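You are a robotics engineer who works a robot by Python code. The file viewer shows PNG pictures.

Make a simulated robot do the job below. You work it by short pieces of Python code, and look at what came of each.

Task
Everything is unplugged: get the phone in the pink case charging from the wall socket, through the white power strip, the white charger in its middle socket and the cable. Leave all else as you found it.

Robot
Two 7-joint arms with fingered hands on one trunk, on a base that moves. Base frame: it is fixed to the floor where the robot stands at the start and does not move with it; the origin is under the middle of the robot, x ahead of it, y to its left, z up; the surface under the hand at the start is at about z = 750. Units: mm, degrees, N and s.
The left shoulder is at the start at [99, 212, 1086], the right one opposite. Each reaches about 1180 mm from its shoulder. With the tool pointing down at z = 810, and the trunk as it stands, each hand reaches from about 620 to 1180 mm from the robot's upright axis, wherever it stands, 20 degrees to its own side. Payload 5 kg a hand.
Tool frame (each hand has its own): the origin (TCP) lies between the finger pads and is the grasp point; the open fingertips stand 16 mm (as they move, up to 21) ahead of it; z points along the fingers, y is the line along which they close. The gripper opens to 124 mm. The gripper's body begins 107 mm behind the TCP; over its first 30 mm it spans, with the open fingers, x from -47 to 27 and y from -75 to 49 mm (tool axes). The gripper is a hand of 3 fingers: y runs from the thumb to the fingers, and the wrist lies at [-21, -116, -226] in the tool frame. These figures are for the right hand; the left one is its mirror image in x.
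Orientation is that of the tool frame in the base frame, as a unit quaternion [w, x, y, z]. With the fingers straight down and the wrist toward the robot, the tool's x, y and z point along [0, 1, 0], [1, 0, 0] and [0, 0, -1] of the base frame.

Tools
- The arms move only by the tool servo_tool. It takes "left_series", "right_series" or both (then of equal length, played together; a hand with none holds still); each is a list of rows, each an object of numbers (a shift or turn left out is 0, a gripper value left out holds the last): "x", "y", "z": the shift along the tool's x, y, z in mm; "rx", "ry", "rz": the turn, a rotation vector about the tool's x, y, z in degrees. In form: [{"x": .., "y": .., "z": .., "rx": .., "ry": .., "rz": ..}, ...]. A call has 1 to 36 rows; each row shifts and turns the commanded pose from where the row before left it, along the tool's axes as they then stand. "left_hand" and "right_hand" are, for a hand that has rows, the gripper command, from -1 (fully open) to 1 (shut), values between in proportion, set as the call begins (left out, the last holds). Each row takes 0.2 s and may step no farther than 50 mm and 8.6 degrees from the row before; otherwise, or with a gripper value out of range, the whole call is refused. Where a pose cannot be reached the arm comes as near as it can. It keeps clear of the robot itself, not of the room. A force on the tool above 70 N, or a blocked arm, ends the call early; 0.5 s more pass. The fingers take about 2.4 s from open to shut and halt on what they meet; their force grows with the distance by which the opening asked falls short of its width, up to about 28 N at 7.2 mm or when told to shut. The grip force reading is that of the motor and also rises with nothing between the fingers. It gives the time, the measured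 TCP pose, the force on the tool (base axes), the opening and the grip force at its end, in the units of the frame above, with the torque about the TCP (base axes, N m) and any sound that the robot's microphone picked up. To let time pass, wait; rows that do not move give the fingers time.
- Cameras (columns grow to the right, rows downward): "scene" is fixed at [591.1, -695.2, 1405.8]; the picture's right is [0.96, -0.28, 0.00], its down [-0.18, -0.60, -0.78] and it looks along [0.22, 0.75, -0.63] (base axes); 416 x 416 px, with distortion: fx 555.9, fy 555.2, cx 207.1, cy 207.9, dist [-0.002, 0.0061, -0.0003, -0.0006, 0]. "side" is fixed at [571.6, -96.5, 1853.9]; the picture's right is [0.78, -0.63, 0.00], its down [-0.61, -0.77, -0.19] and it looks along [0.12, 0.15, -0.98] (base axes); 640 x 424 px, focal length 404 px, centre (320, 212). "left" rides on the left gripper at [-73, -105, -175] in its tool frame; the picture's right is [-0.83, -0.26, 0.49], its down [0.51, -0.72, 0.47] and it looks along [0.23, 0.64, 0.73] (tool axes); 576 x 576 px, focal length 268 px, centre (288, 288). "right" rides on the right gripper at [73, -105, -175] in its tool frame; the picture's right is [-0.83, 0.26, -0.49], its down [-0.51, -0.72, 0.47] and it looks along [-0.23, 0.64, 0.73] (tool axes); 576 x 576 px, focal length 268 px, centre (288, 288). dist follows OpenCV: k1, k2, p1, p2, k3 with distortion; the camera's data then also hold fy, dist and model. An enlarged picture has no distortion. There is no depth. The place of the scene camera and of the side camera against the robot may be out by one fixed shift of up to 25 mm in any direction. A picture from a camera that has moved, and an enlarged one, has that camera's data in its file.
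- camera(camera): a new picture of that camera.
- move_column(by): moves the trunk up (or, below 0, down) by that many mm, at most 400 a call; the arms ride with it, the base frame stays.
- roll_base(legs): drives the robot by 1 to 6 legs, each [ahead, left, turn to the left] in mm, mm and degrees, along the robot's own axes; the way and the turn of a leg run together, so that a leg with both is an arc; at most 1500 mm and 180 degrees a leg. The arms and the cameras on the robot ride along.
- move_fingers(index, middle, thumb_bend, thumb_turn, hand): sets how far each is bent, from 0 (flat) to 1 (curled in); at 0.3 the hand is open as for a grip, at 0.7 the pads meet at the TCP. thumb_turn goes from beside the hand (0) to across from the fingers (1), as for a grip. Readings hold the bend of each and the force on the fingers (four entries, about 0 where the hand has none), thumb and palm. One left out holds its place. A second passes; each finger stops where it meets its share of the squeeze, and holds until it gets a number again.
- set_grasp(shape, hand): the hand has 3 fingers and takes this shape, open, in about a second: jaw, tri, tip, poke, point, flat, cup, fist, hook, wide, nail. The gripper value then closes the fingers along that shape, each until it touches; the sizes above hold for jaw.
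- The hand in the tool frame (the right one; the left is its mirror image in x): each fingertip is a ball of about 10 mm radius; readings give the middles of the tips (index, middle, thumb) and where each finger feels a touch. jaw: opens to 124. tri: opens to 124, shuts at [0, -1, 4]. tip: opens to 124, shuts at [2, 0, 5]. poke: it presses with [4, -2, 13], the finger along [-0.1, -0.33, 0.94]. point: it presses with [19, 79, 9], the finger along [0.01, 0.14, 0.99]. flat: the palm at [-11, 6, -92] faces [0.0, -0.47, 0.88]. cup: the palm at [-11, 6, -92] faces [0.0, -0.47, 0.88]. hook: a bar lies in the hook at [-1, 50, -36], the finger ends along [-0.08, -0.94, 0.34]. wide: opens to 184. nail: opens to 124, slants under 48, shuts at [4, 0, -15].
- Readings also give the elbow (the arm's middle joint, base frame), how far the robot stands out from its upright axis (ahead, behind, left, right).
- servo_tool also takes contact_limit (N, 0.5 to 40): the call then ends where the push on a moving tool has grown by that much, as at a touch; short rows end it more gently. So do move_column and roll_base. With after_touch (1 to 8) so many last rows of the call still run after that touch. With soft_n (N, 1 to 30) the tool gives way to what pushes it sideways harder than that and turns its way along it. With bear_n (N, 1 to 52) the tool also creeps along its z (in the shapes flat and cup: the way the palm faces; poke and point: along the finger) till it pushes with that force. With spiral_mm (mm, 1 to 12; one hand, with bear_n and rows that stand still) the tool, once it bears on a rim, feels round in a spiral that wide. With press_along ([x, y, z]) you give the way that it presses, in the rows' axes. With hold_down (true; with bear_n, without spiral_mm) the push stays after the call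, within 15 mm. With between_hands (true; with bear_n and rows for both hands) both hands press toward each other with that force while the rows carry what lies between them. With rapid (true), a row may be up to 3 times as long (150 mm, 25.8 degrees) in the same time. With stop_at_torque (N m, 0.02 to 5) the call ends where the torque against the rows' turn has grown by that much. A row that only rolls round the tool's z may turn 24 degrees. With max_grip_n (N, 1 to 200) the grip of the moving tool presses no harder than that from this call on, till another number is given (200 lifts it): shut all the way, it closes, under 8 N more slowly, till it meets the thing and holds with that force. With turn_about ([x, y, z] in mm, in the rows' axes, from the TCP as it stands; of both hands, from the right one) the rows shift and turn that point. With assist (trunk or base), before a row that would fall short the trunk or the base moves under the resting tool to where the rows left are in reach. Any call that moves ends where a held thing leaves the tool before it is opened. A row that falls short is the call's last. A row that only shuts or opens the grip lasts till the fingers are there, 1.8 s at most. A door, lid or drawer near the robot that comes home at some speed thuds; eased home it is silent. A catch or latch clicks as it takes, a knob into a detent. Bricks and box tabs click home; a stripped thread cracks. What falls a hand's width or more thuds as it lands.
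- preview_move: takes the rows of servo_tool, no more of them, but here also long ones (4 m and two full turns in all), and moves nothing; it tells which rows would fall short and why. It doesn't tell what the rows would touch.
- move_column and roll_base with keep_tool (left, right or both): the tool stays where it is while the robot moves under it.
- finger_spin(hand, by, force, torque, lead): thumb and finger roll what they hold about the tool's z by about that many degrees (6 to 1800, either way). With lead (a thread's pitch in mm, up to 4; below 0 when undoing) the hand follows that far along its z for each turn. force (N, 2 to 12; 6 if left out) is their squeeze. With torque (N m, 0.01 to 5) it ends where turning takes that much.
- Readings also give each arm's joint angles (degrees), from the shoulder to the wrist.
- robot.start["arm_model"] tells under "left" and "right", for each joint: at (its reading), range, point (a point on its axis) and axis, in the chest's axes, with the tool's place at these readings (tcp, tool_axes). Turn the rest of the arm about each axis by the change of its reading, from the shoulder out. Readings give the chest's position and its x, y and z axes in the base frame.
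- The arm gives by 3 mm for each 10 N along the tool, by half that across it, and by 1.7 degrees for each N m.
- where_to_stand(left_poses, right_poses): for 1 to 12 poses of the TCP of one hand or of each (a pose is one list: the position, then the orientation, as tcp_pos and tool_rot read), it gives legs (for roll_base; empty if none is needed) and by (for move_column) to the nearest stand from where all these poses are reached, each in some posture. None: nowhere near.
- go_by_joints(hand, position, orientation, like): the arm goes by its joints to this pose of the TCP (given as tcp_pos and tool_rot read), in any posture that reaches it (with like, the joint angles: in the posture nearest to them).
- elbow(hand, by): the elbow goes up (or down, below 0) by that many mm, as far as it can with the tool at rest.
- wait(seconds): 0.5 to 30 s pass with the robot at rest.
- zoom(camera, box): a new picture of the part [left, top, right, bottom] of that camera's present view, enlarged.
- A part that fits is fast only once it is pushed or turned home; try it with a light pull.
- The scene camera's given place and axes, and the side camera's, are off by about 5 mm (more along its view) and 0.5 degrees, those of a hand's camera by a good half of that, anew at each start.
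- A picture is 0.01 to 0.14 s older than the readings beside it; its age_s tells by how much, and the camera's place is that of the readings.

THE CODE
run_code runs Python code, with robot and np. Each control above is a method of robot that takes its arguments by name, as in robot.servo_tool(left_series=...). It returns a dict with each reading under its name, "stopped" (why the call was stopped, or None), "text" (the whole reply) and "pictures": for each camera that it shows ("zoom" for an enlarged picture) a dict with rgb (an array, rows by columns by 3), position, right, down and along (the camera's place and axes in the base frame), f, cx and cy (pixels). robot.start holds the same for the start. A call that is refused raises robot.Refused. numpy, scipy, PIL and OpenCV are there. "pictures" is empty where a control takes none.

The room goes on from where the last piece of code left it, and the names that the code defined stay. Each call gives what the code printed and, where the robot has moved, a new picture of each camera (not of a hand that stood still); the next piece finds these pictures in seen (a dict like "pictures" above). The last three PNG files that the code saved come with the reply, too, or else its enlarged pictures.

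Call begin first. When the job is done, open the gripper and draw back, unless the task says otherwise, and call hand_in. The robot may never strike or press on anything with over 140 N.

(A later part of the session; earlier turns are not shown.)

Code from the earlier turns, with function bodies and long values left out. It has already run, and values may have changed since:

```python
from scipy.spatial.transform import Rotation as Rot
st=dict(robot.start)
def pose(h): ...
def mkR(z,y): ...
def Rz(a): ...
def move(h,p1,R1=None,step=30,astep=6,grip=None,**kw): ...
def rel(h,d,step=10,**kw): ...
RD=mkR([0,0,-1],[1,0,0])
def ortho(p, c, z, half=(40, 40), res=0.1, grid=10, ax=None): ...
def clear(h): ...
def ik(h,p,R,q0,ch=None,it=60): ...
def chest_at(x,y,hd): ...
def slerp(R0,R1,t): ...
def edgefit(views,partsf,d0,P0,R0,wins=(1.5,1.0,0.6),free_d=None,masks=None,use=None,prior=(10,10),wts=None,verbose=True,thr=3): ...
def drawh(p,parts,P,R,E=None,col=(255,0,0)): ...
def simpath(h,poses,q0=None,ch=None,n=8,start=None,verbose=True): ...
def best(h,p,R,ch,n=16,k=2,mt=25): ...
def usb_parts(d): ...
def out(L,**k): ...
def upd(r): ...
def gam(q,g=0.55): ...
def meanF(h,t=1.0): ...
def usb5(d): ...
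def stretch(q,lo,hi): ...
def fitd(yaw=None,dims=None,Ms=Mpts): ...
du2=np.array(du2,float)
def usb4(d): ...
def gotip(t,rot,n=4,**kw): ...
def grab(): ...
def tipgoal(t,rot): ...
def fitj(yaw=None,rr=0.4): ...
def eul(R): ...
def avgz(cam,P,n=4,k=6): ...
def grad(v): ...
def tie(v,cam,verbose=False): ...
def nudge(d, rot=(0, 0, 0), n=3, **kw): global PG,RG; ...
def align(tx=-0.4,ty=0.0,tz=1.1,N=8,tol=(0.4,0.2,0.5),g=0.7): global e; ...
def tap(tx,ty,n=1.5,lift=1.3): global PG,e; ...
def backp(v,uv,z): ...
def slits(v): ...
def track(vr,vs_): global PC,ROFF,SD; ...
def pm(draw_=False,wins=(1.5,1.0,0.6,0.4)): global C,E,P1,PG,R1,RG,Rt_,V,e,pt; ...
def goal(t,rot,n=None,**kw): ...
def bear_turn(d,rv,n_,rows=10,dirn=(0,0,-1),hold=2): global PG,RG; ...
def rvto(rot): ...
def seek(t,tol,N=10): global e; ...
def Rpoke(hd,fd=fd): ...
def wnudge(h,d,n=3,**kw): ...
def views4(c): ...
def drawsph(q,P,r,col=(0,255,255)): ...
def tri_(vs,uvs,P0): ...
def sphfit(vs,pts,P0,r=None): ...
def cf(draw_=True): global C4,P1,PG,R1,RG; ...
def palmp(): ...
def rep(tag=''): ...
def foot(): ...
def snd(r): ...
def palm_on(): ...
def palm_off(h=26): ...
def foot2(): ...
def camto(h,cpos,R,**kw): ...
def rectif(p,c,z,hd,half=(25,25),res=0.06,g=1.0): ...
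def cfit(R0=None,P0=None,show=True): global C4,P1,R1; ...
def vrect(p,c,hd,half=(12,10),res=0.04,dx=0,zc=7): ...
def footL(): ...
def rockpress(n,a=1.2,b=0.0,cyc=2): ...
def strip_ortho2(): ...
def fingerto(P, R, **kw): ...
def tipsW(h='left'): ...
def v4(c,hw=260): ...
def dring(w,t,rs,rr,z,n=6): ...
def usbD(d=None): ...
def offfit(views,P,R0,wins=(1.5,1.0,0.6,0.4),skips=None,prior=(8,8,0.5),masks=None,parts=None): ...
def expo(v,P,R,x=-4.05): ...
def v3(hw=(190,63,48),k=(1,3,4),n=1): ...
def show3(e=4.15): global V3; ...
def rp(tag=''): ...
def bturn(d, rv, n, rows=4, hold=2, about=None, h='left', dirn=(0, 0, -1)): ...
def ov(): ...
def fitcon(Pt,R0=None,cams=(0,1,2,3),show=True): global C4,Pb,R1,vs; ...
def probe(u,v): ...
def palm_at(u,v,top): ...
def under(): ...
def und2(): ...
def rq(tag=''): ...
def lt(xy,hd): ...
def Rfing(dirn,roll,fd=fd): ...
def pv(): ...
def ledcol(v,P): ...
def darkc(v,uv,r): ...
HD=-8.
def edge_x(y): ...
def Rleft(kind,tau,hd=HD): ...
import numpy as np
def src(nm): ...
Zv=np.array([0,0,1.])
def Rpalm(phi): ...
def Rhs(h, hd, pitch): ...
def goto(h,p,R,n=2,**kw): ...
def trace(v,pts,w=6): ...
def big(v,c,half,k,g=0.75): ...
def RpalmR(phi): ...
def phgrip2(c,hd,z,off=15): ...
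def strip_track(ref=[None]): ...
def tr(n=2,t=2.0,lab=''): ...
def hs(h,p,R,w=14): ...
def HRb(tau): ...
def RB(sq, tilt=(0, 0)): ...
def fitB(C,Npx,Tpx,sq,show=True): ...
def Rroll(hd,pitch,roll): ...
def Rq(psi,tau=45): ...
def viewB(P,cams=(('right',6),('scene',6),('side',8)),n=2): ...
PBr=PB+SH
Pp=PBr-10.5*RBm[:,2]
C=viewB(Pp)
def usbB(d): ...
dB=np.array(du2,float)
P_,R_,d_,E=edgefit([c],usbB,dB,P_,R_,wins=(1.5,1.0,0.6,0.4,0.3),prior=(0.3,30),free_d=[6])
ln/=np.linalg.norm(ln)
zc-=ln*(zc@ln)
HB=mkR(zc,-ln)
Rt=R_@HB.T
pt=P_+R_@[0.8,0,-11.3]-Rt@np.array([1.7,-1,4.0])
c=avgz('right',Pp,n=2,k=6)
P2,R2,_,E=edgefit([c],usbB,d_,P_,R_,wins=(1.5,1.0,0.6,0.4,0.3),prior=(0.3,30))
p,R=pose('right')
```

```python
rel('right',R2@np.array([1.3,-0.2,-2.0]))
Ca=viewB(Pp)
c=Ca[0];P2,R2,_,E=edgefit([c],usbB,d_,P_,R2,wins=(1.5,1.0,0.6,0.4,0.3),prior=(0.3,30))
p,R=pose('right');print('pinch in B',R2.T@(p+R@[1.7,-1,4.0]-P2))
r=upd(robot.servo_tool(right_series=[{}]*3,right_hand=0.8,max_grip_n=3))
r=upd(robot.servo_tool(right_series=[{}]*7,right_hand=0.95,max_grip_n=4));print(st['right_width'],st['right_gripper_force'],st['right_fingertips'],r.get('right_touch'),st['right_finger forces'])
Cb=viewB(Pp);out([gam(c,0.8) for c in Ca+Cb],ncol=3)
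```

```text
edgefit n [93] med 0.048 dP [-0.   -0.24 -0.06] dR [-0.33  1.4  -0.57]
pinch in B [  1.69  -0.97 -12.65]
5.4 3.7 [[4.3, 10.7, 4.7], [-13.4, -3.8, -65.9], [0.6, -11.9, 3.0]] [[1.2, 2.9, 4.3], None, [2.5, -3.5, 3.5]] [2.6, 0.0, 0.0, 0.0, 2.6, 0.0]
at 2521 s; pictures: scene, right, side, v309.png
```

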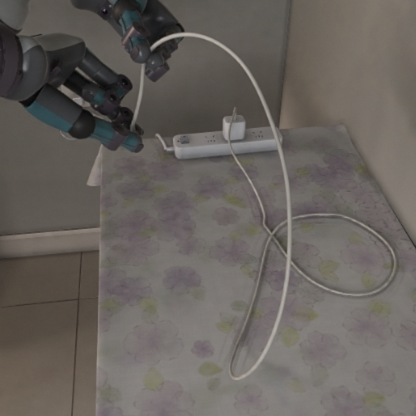

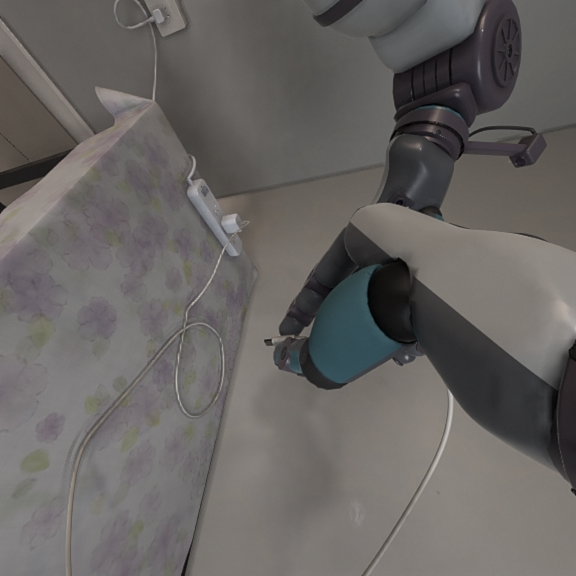

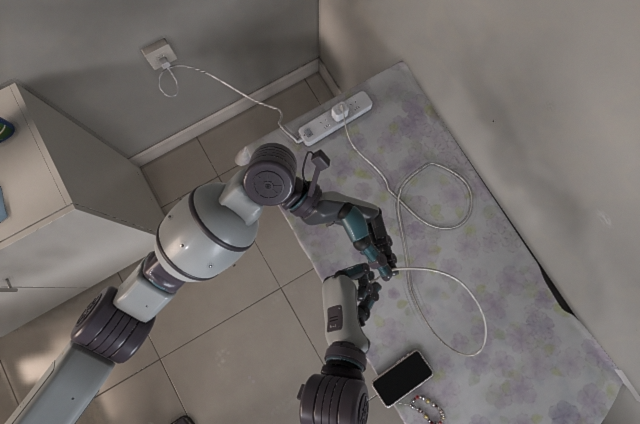

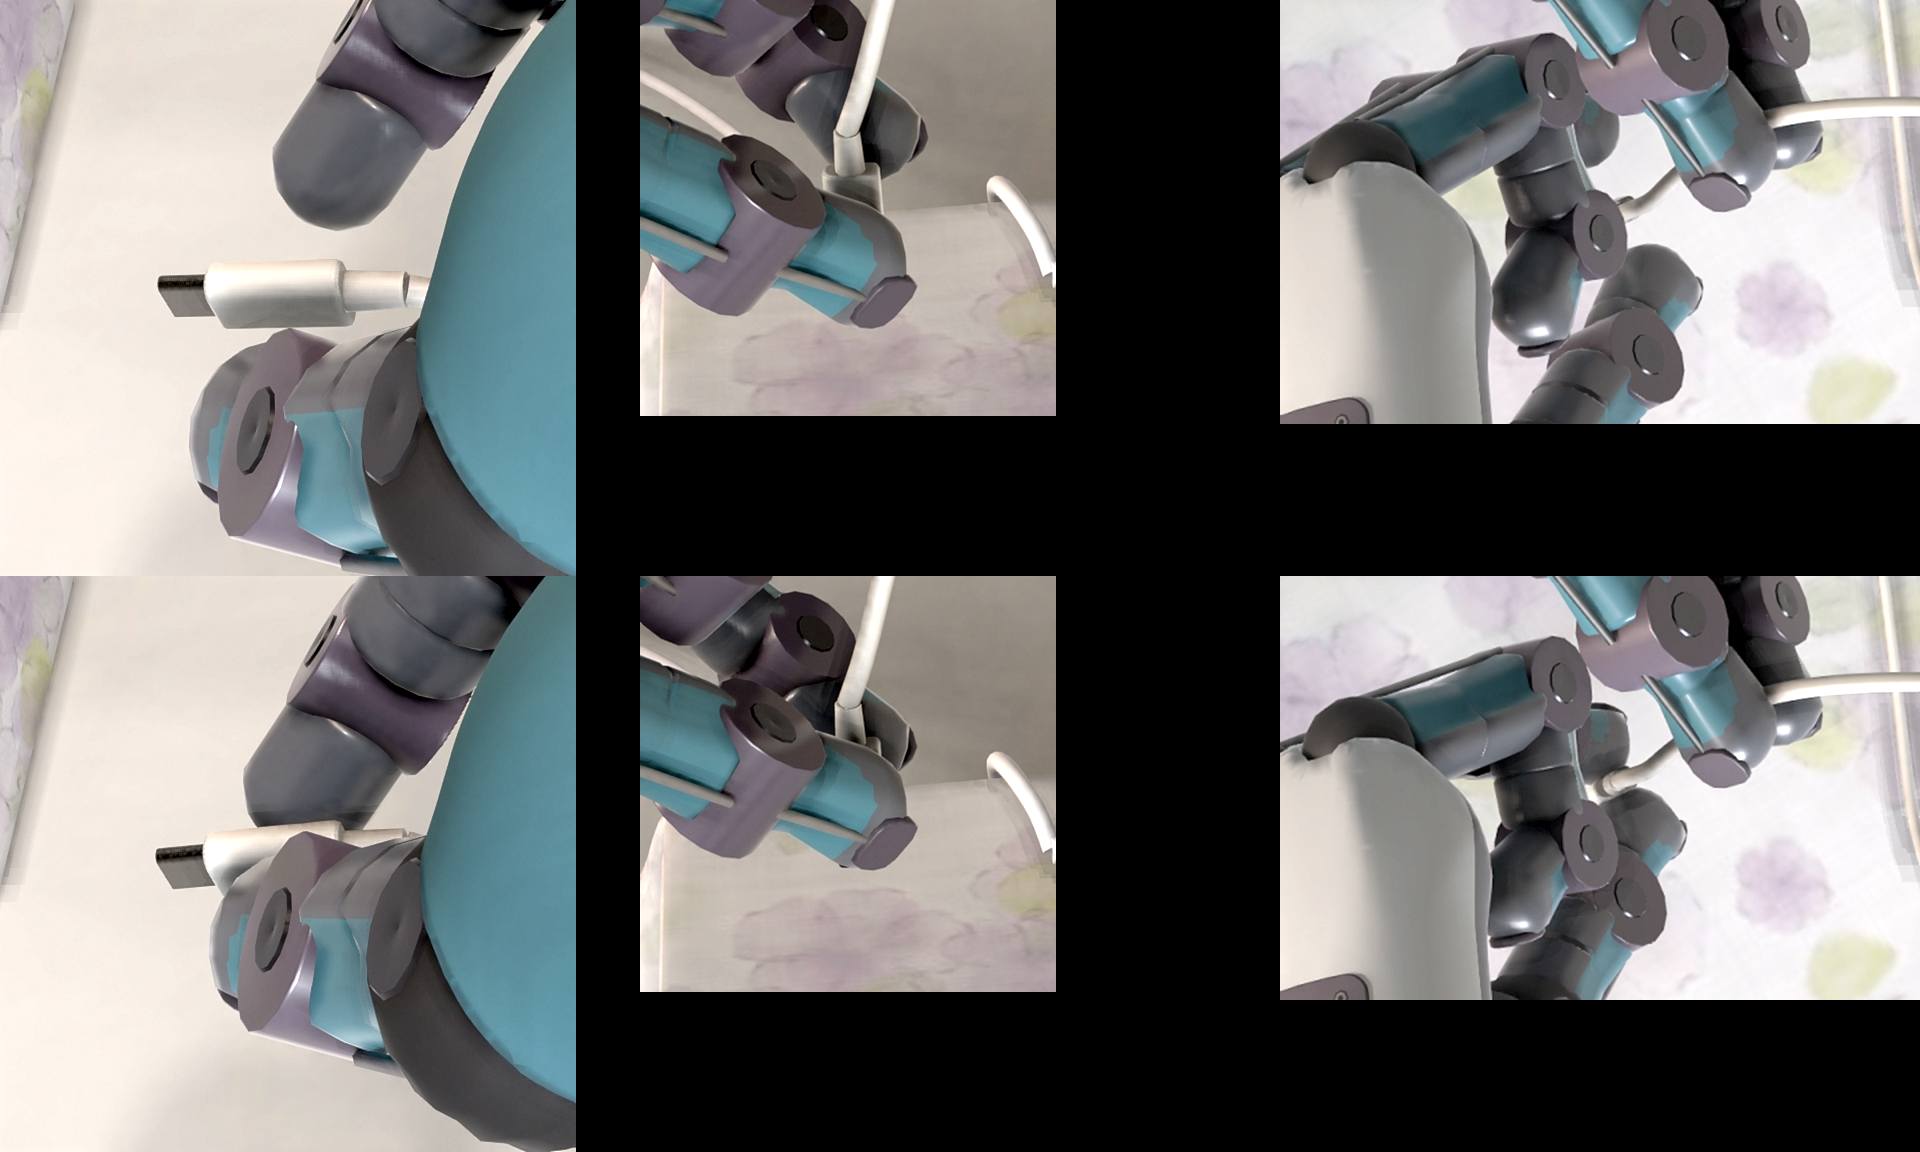

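```python
L=[]
for g in (8,14,20,28):
    r=upd(robot.servo_tool(right_series=[{}]*5,right_hand=1.0,max_grip_n=g));print(g,r['stopped'],st['right_width'],st['right_gripper_force'],st['right_fingertips'],r.get('right_touch'),st['right_finger forces'])
    L.append(gam(avgz('right',Pp,n=1,k=6),0.8))
    if st['right_width']<1.5: break
out(L,ncol=2)
```

```text
8 None 4.8 8.2 [[4.3, 10.7, 4.7], [-12.4, -2.5, -70.9], [0.6, -11.9, 3.0]] [[2.6, 2.0, 4.4], None, [1.8, -3.2, 3.8]] [6.2, 0.0, 0.0, 0.1, 6.2, 0.0]
14 None 4.2 13.6 [[2.7, 9.1, 4.5], [-12.4, -2.5, -70.9], [-0.3, -10.6, 4.0]] [[2.6, 3.3, 4.2], None, [1.4, -2.5, 3.7]] [11.4, 0.1, 0.1, 0.0, 11.3, 0.0]
20 None 4.3 19.8 [[4.9, 8.9, 5.1], [-12.4, -2.5, -70.9], [0.1, -10.4, 3.3]] [[4.2, 3.2, 3.7], None, [2.4, -3.9, 3.9]] [15.9, 0.1, 0.0, 0.0, 16.0, 0.0]
28 None 2.8 27.8 [[3.1, 8.8, 5.6], [-12.4, -2.5, -70.9], [0.1, -10.4, 3.3]] [[2.6, 3.2, 3.7], None, [0.6, -2.8, 2.7]] [25.9, 0.1, 0.0, 0.0, 26.0, 0.0]
at 2526 s; pictures: scene, side, v310.png
```

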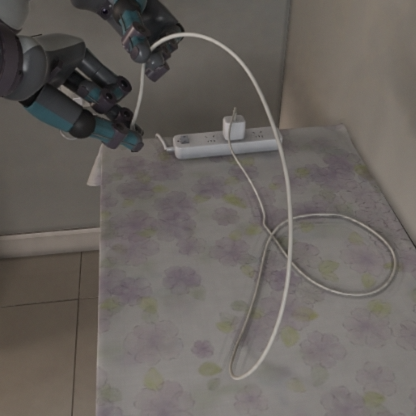

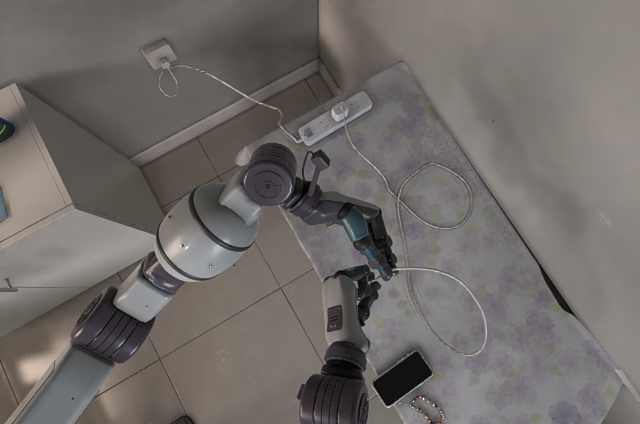

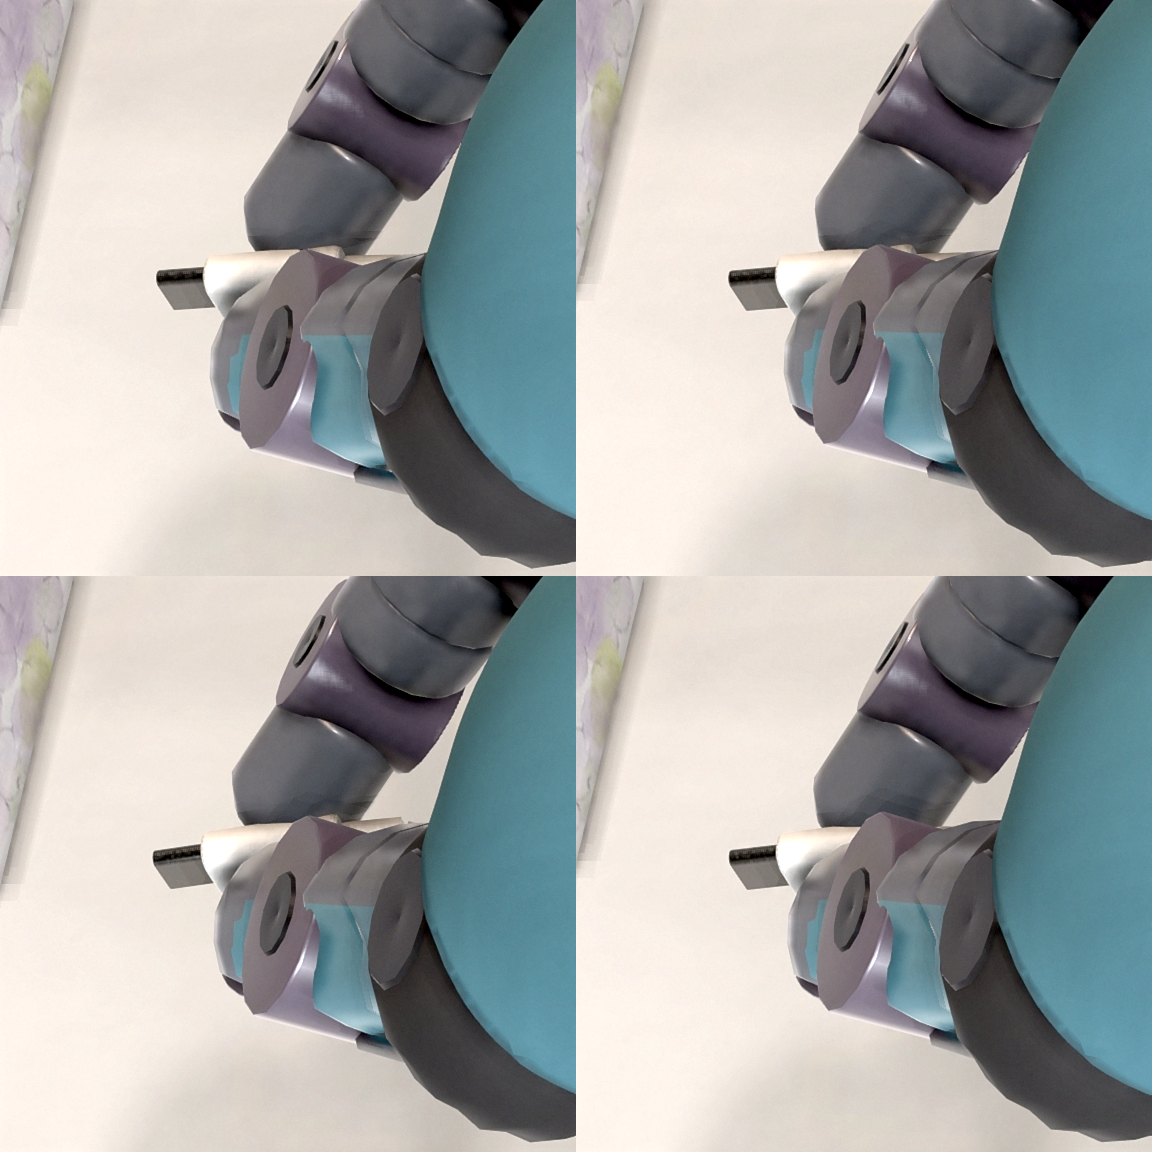

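```python
L=[]
for i in range(3):
    upd(robot.wait(seconds=2));L.append(big(avgz('right',Pp,n=1,k=6),(230,280),100,3));print(st['right_width'],st['right_fingertips'][0],st['right_fingertips'][2])
r=upd(robot.servo_tool(left_series=[{}]*5,left_hand=0.5))
pl_,RL=pose('left');move('left',pl_-RL@[0,0,120]+[0,0,30],RL,step=10)
for i in range(2):
    upd(robot.wait(seconds=1.5));L.append(big(avgz('right',Pp,n=1,k=6),(230,280),100,3));print(st['right_width'],st['right_fingertips'][0],st['right_fingertips'][2])
out(L,ncol=3);print(strip_track())
```

```text
2.8 [3.1, 8.8, 5.6] [0.1, -10.4, 3.3]
2.2 [3.1, 8.8, 5.6] [0.1, -10.4, 3.3]
2.2 [3.1, 8.8, 5.6] [0.1, -10.4, 3.3]
MISS left 3.5 0.0
0.6 [3.1, 8.8, 5.6] [-0.6, -10.1, 2.9]
0.6 [3.1, 8.8, 5.6] [-0.6, -10.1, 2.9]
[922.77 238.55  -5.54   0.97]
at 2539 s; pictures: scene, left, side, v311.png
```

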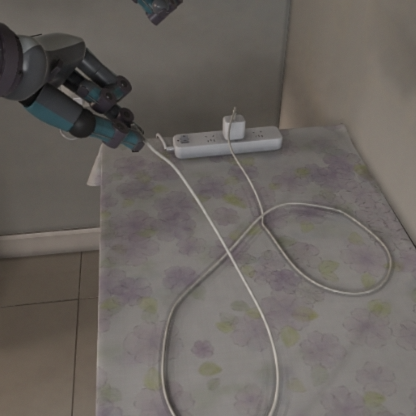

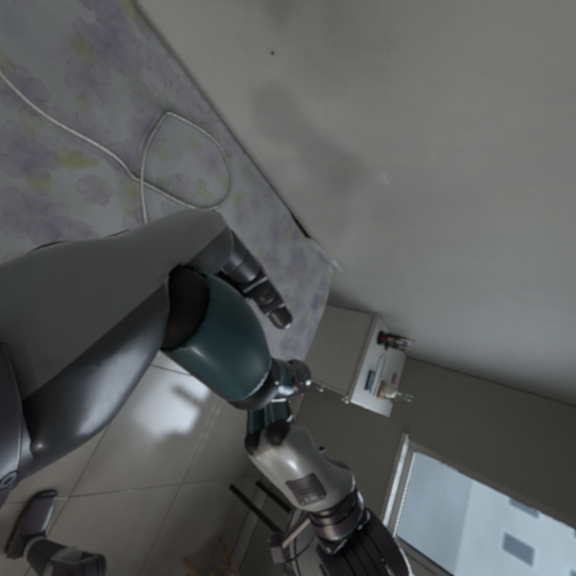

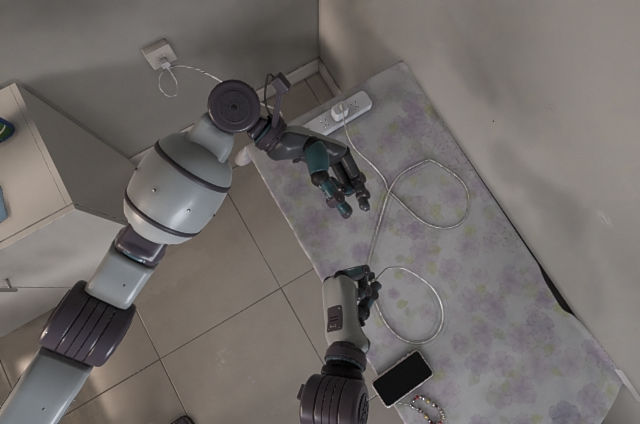

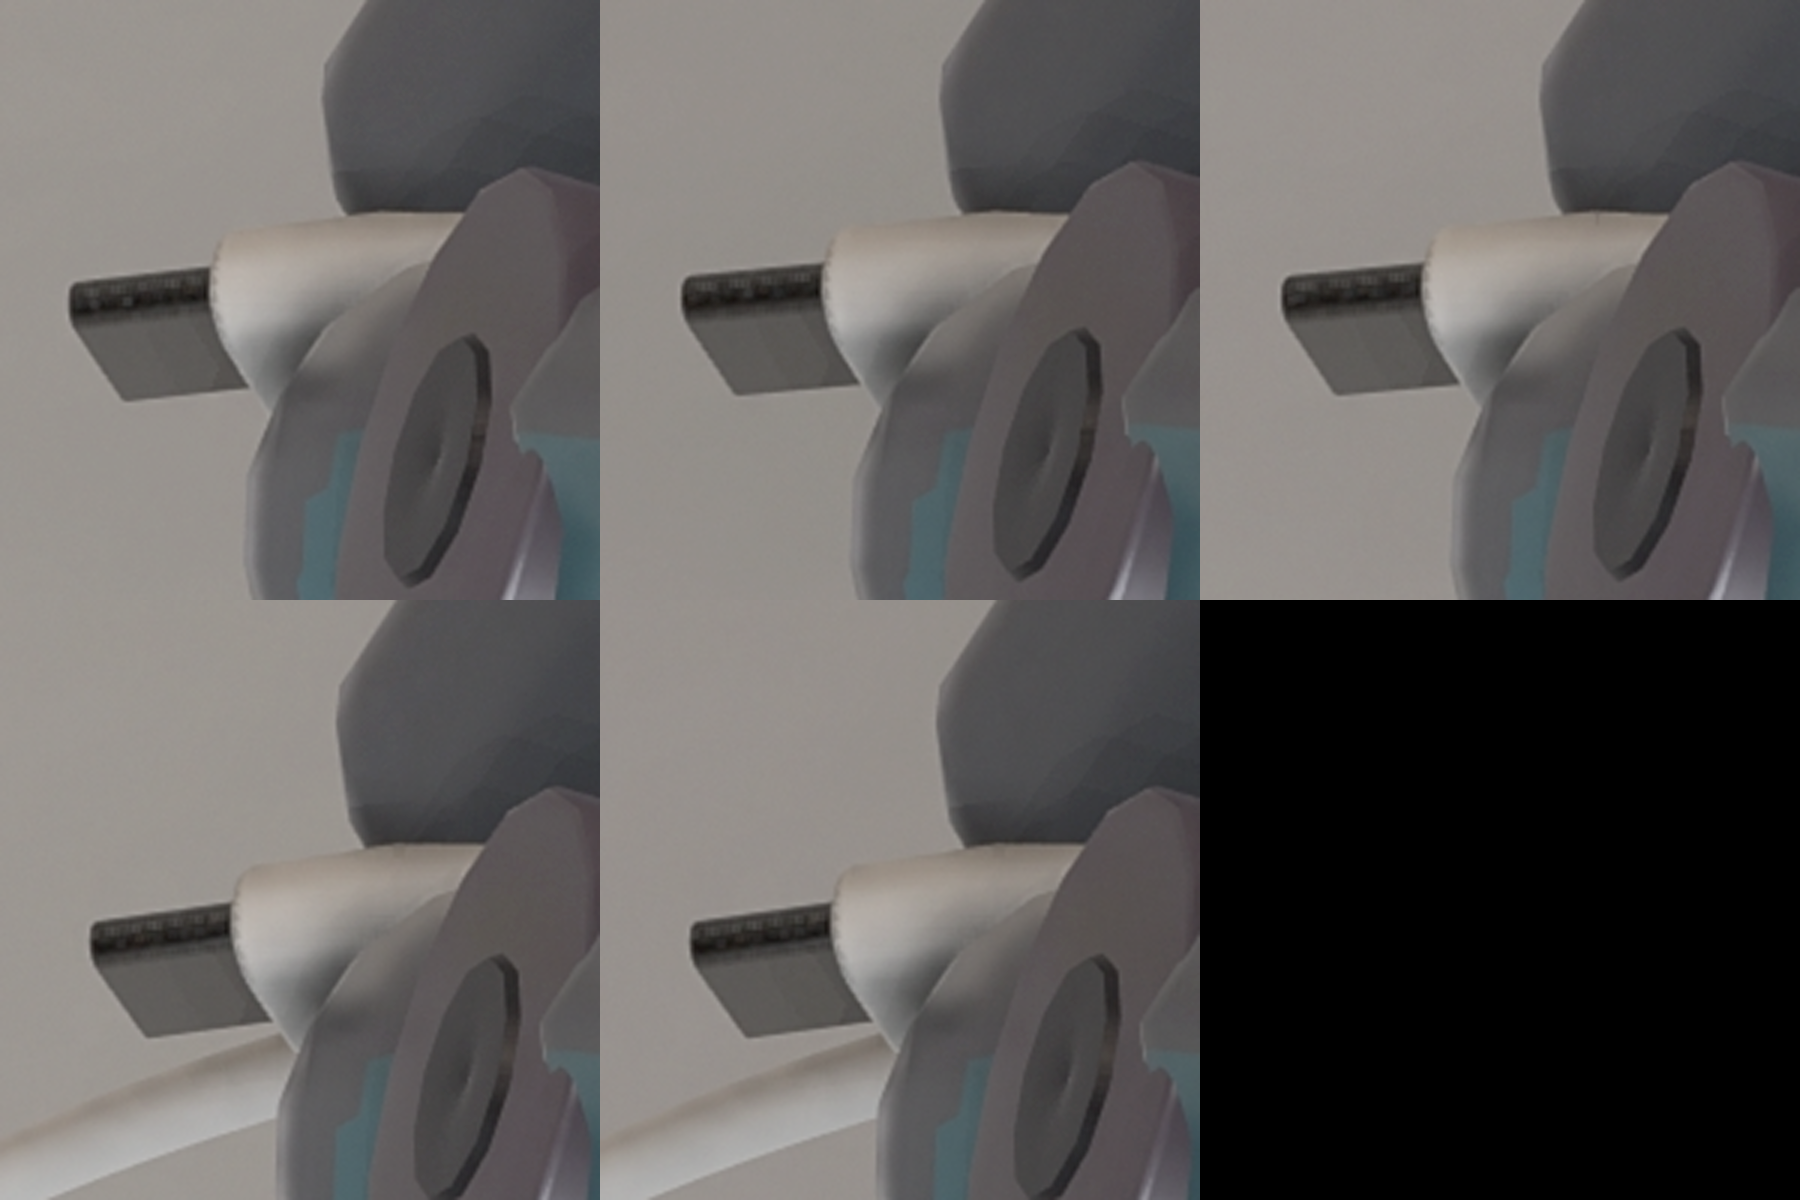

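```python
pc=np.array([937,237,804.5]);Rc_=Rz(-5.5)@RD
pR,RR=pose('right')
for b in [(-150,-170),(-110,-170),(-110,-120)]:
    ch=chest_at(*b,0);print(b)
    for p_,R_ in ((pc,Rc_),(pc+[0,0,120],Rc_),(np.array([929,192,804.5]),Rz(8)@RD)): best('left',p_,R_,ch,n=6,k=1,mt=5)
    print('  right kept',np.round(ik('right',pR,RR,st['right_joint angles'],ch)))
print(st['left_joint angles'],pose('left')[0])
```

```text
(-150, -170)
     m 17 [109.  20. -42.  19.  55. -54. -16.] 204 [ 389.  186. 1057.]
     m 24 [111.  17. -12.  26.  26. -68. -17.] 294 [ 395.  178. 1081.]
     m 36 [101.  21. -36.  38.  34. -62.  12.] 189 [369. 196. 996.]
  right kept [101.  29. -51. 110.  46. -71. -19.]
(-110, -170)
     m 41 [ 94.  19.  -7.  43.  25. -69. -15.] 170 [394. 190. 954.]
     m 44 [120.  37. -80.  46.  80. -57.   4.] 256 [ 383.  301. 1125.]
     m 52 [100.  32. -52.  54.  45. -63.  24.] 189 [375. 269. 995.]
  right kept [100.  31. -51. 116.  45. -74. -16.]
(-110, -120)
     m 46 [ 97.  27. -37.  48.  45. -63.   0.] 180 [384. 288. 976.]
     m 49 [116.  35. -72.  51.  71. -60.   9.] 220 [ 389.  339. 1104.]
     m 49 [ 98.  28. -47.  56.  38. -66.  26.] 180 [382. 292. 976.]
  right kept [ 98.  36. -48. 118.  49. -71. -19.]
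[118.4, 24.0, -23.6, 25.4, 91.4, -92.9, 57.6] [ 721.5  -30.5 1177.3]
at 2539 s; pictures: none, as the robot has not moved
```

```python
b=st['robot x, y, heading'];r=upd(robot.roll_base(legs=[[-110-b[0],-160-b[1],0]],keep_tool='right'));print(r['stopped'],st['robot x, y, heading'],pose('right')[0],st['right_width'],pose('left')[0])
r=upd(robot.set_grasp(shape='tri',hand='left'))
path=[(np.array([880,180,1100.]),slerp(pose('left')[1],Rc_,0.5)),(pc+[0,0,130],Rc_)]
q=simpath('left',path)
if q is not None:
    for p_,R_ in path: move('left',p_,R_,grip=-0.1)
print(st['left_joint angles'],st['left_width'],st['left_fingertips'],clear('left'))
v=avgz('left',pc,n=1,k=2);out([ortho(v,(930,237),821,half=(60,60),res=0.2,grid=10)])
```

```text
None [-106.7, -161.5, -0.3] [ 675.1 -157.3 1063.3] 0.6 [ 898.2   96.9 1178.8]
[ 880.  180. 1100.] [121.  29. -38.  31.  76. -92.  23.] {'cab': 394, 'items': 301, 'table': 380, 'wallL': 411} [ 415.  257. 1153.]
[937. 237. 934.] [109.  34. -50.  48.  58. -68.   1.] {'cab': 310, 'items': 251, 'table': 292, 'wallL': 429} [ 391.  288. 1065.]
[109.6, 33.3, -49.2, 47.7, 57.9, -68.1, 0.9] 67.6 [[-12.3, 43.9, 4.4], [12.4, 43.7, 5.1], [-0.2, -45.0, 3.1]] {'cab': 310, 'items': 251, 'table': 292, 'wallL': 482}
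at 2550 s; pictures: scene, right, left, side, v312.png
```

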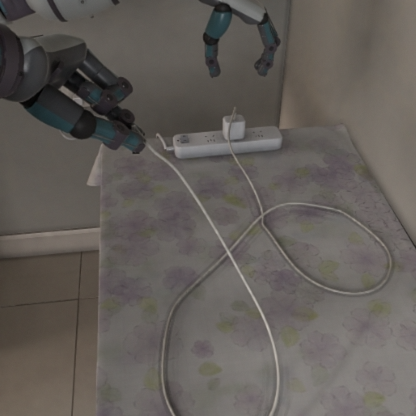

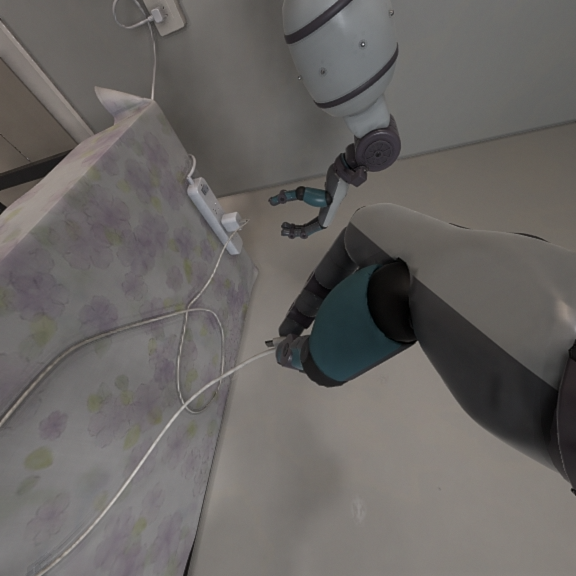

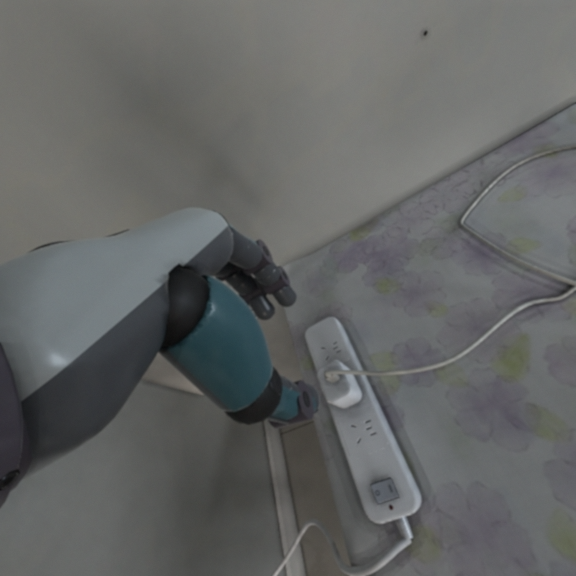

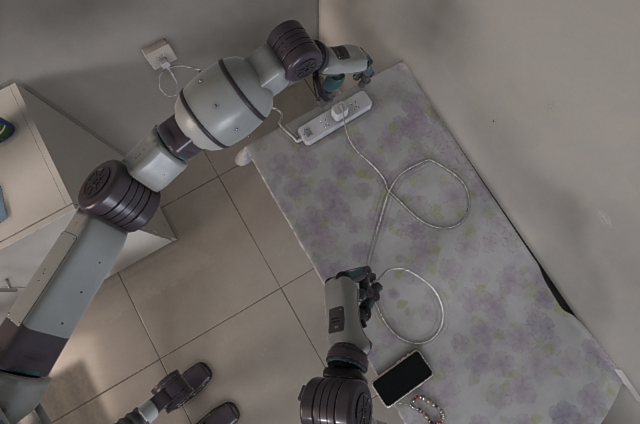

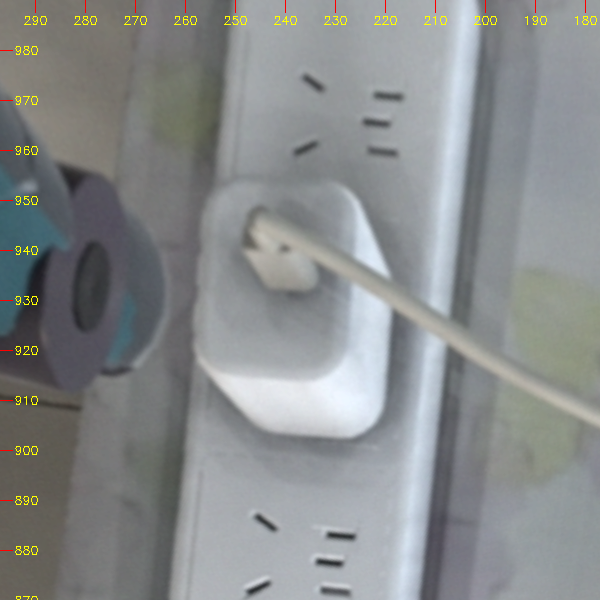

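```python
pc=np.array([934.5,242,804.5])
goto('left',pc+[0,0,55],Rc_,step=15)
r=move('left',pc,Rc_,step=5,contact_limit=3);print(r['stopped'],pose('left')[0])
r=upd(robot.servo_tool(left_series=[{}]*7,left_hand=0.5,max_grip_n=14));print(st['left_width'],st['left_finger forces'],st['left_ft_force'],r.get('left_touch'),st['right_width'],st['right_gripper_force'])
```

```text
None [934.4 243.4 803.5]
35.9 [6.3, 7.1, 0.1, 0.0, 13.0, 0.1] [0.3, -0.3, 0.7] [[-9.9, 19.5, 5.7], [9.6, 19.8, 4.7], [-0.7, -22.0, 3.2]] 0.6 27.9
at 2558 s; pictures: scene, left, side
```

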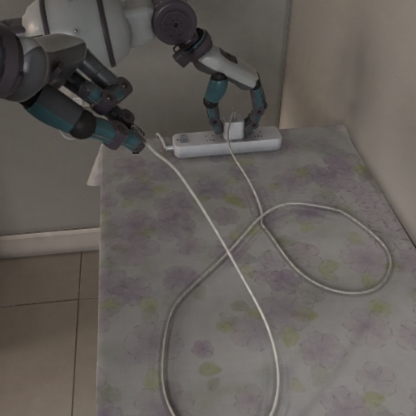

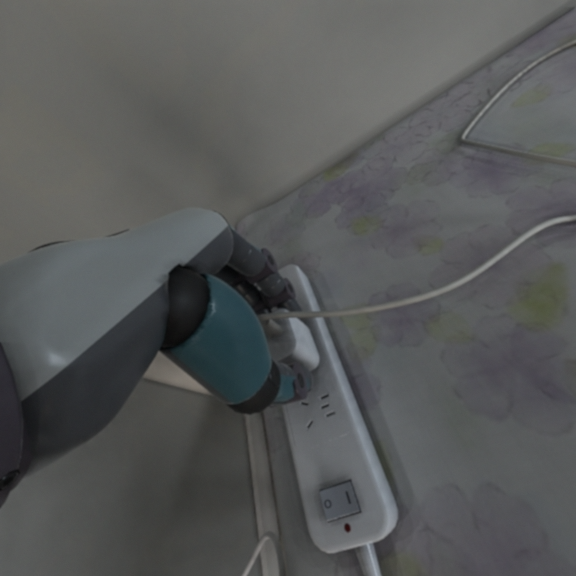

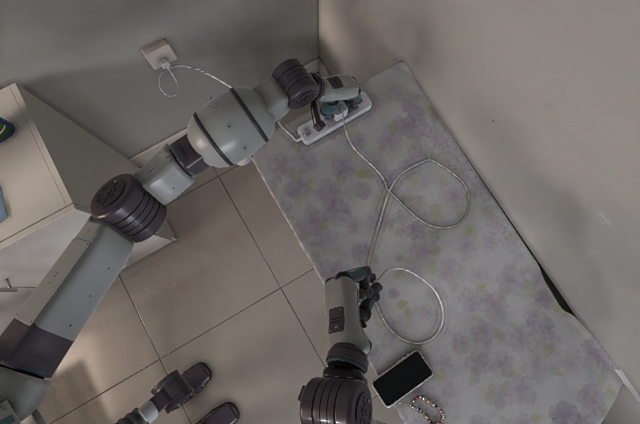

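```python
p0_=pose('left')[0];R_1=Rz(0)@RD
for t in (0.33,0.66,1.0):
    r=move('left',np.array([934.5-12*t,242-57*t,803.5]),slerp(Rc_,R_1,t),step=5,astep=1,contact_limit=6);print(r['stopped'],np.round(meanF('left',0.5),1),st['left_moment'],st['left_finger forces'])
    if r['stopped']: break
r=upd(robot.servo_tool(left_series=[{}]*5,left_hand=0.5,max_grip_n=4))
r=upd(robot.servo_tool(left_series=[{}]*5,left_hand=-0.1))
move('left',pose('left')[0]+[0,0,110],step=8);print(st['left_ft_force'])
move('left',np.array([800,60,1000.]),Rz(-10)@RD)
print(strip_track());out([strip_ortho2()])
```

```text
None [-0.3  0.8  0.4] [0.02, -0.01, -0.09] [6.8, 6.6, 0.0, 0.0, 13.2, 0.1]
None [-0.8  1.7 -0.3] [0.01, -0.01, -0.14] [6.4, 6.5, 0.0, 0.1, 13.7, 0.0]
None [0.5 2.2 2. ] [0.02, -0.02, -0.16] [7.2, 6.9, 0.0, 0.0, 13.7, 0.0]
[0.5, 0.4, 0.1]
MISS left 3.5 0.6
[933.71 254.15 -64.57   0.37]
at 2572 s; pictures: scene, left, side, v313.png
```

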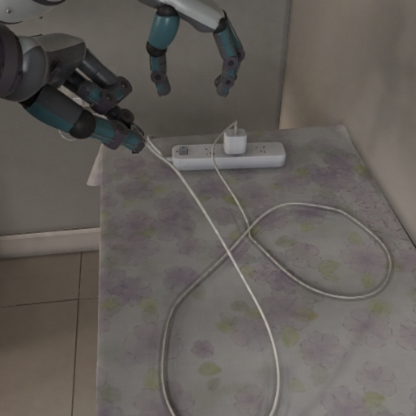

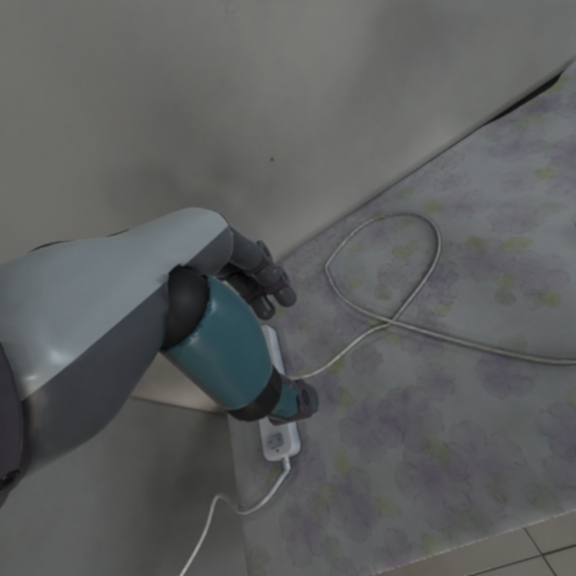

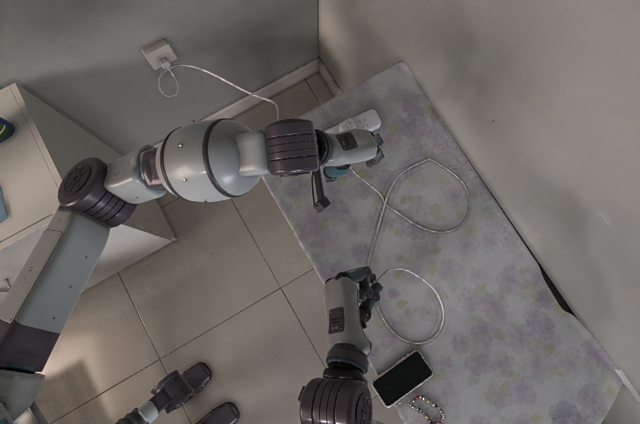

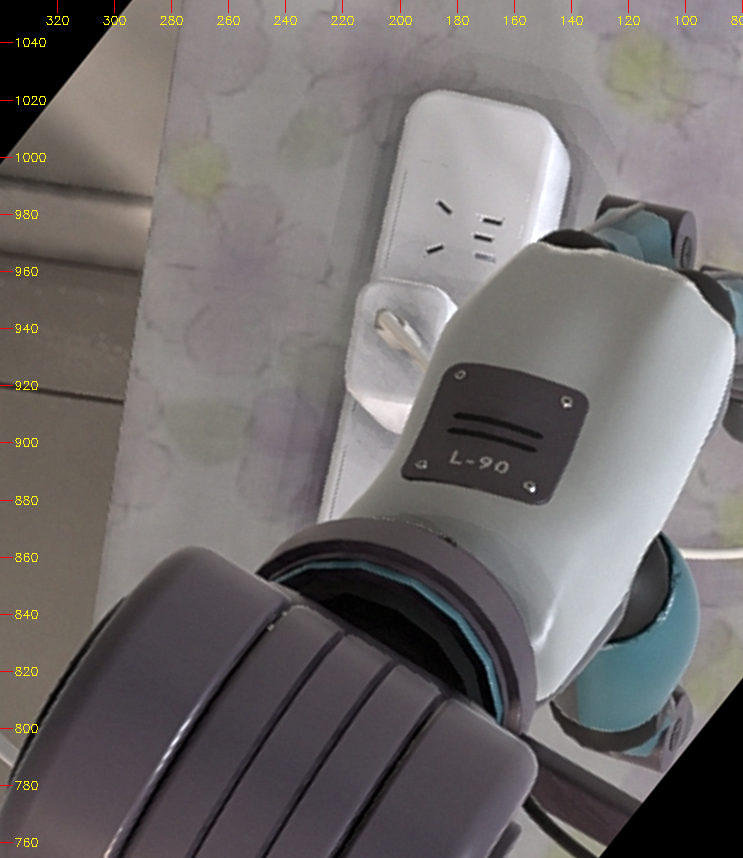

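```python
move('left',np.array([850,120,1100.]),Rz(-10)@RD)
b=st['robot x, y, heading'];r=upd(robot.roll_base(legs=[[-290-b[0],-265-b[1],0]],keep_tool='right'));print(r['stopped'],st['robot x, y, heading'],pose('right')[0],st['right_width'],pose('left')[0])
PP=np.array([540,-395,756.]);X=Rz(HD)@[1,0,0];Y=Rz(HD)@[0,1,0]
RBf=np.column_stack([Y,Zv,X]);Rf=RBf@HB.T;print(Rf)
Rn=pose('right')[1]
path=[(np.array([520,-170,930.]),slerp(Rn,Rf,0.4)),(np.array([440,-260,810.]),slerp(Rn,Rf,0.85)),(np.array([460,-380,770.]),Rf),(PP-18*X,Rf)]
q=simpath('right',path);print(st['right_joint angles'])
```

```text
None [-289.7, -261.7, -0.3] [ 676.  -156.4 1062.4] 0.6 [ 667.8   19.2 1101.6]
[[ 0.59 -0.13  0.8 ]
 [-0.8   0.06  0.6 ]
 [-0.13 -0.99 -0.07]]
[ 520. -170.  930.] [100.  29. -71. 111.  37. -57. -55.] {'cab': 765, 'items': 744, 'table': 282, 'wallL': 1052} [ 198. -679.  982.]
[ 440. -260.  810.] [103.  46. -93. 121.  29. -43. -98.] {'cab': 770, 'items': 753, 'table': 225, 'wallL': 1105} [ 127. -796. 1015.]
[ 460. -380.  770.] [ 110.   57. -106.  117.   34.  -27. -123.] {'cab': 846, 'items': 852, 'table': 170, 'wallL': 1225} [  72. -859. 1067.]
[ 522. -392.  756.] [ 114.   53. -110.  107.   42.  -20. -128.] {'cab': 955, 'items': 961, 'table': 116, 'wallL': 1333} [ 103. -837. 1079.]
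[107.5, 13.3, -54.2, 80.6, 45.2, -61.2, -29.4]
at 2579 s; pictures: scene, left, side
```

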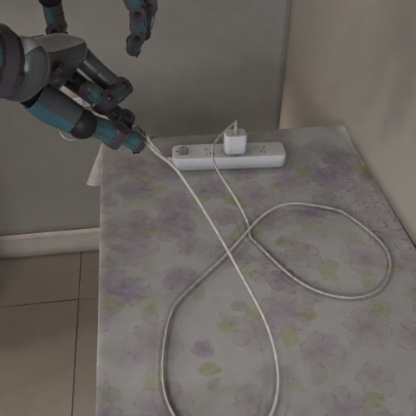

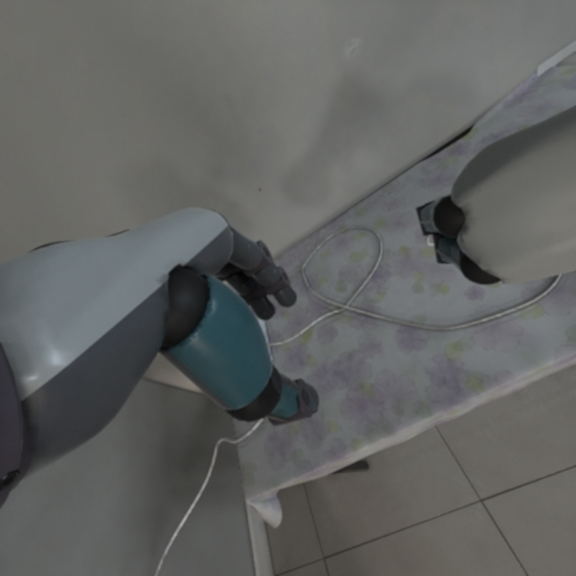

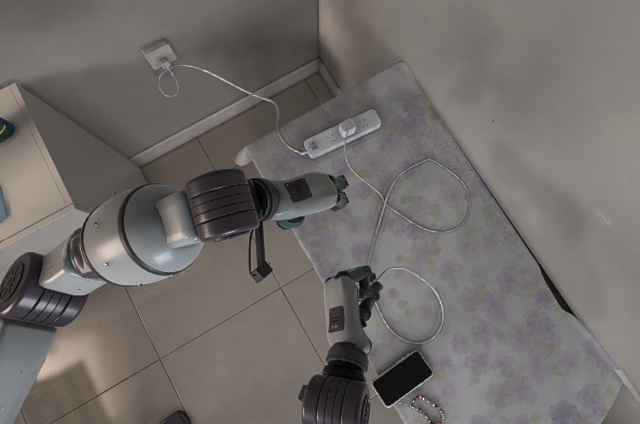

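```python
move('right',*path[0],step=10,astep=3);print(st['right_width'],st['right_joint angles'])
move('right',*path[1],step=10,astep=3);print(st['right_width'],st['right_joint angles'])
```

```text
0.6 [100.4, 28.8, -71.0, 110.7, 37.7, -56.9, -55.2]
0.8 [102.3, 46.0, -92.7, 121.5, 28.9, -42.6, -98.4]
at 2588 s; pictures: scene, right, side
```

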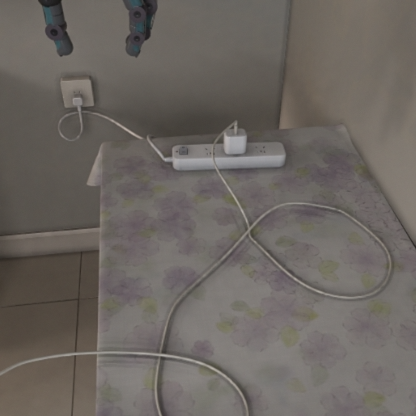

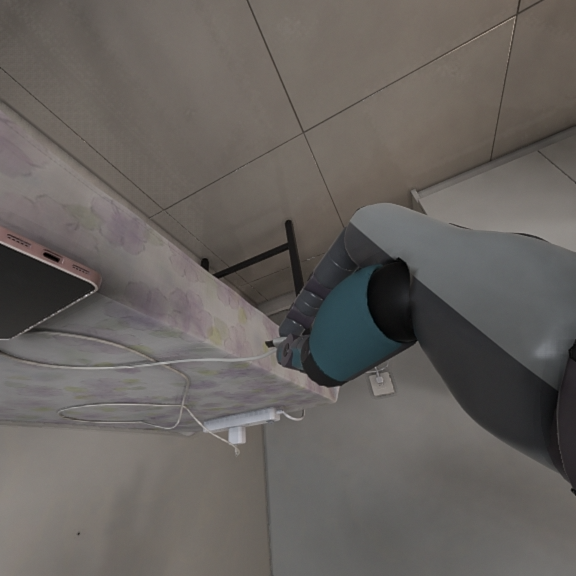

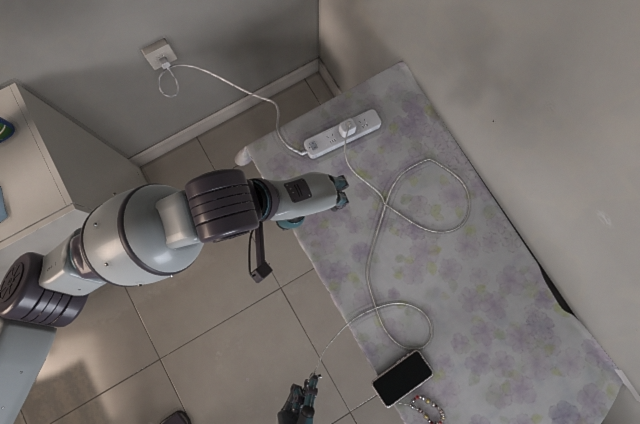

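```python
move('right',np.array([455,-375,765.]),Rf,step=10,astep=3);print(st['right_width'],st['right_joint angles'])
pR,RR=pose('right');Bt=pR+RR@np.array([1.7,-1,4.0])+X*14
a=avgz('right',PP,n=3,k=6);b=avgz('right',Bt,n=2,k=6);c=avgz('side',PP+X*40,n=2,k=5)
out([a['rgb'],b['rgb'],c['rgb']],ncol=3,gain=1.5);print(strip_track())
```

```text
0.8 [109.5, 56.5, -105.8, 116.9, 32.1, -27.6, -121.3]
[907.42 187.75 -11.42   0.52]
at 2591 s; pictures: scene, right, side, v314.png
```

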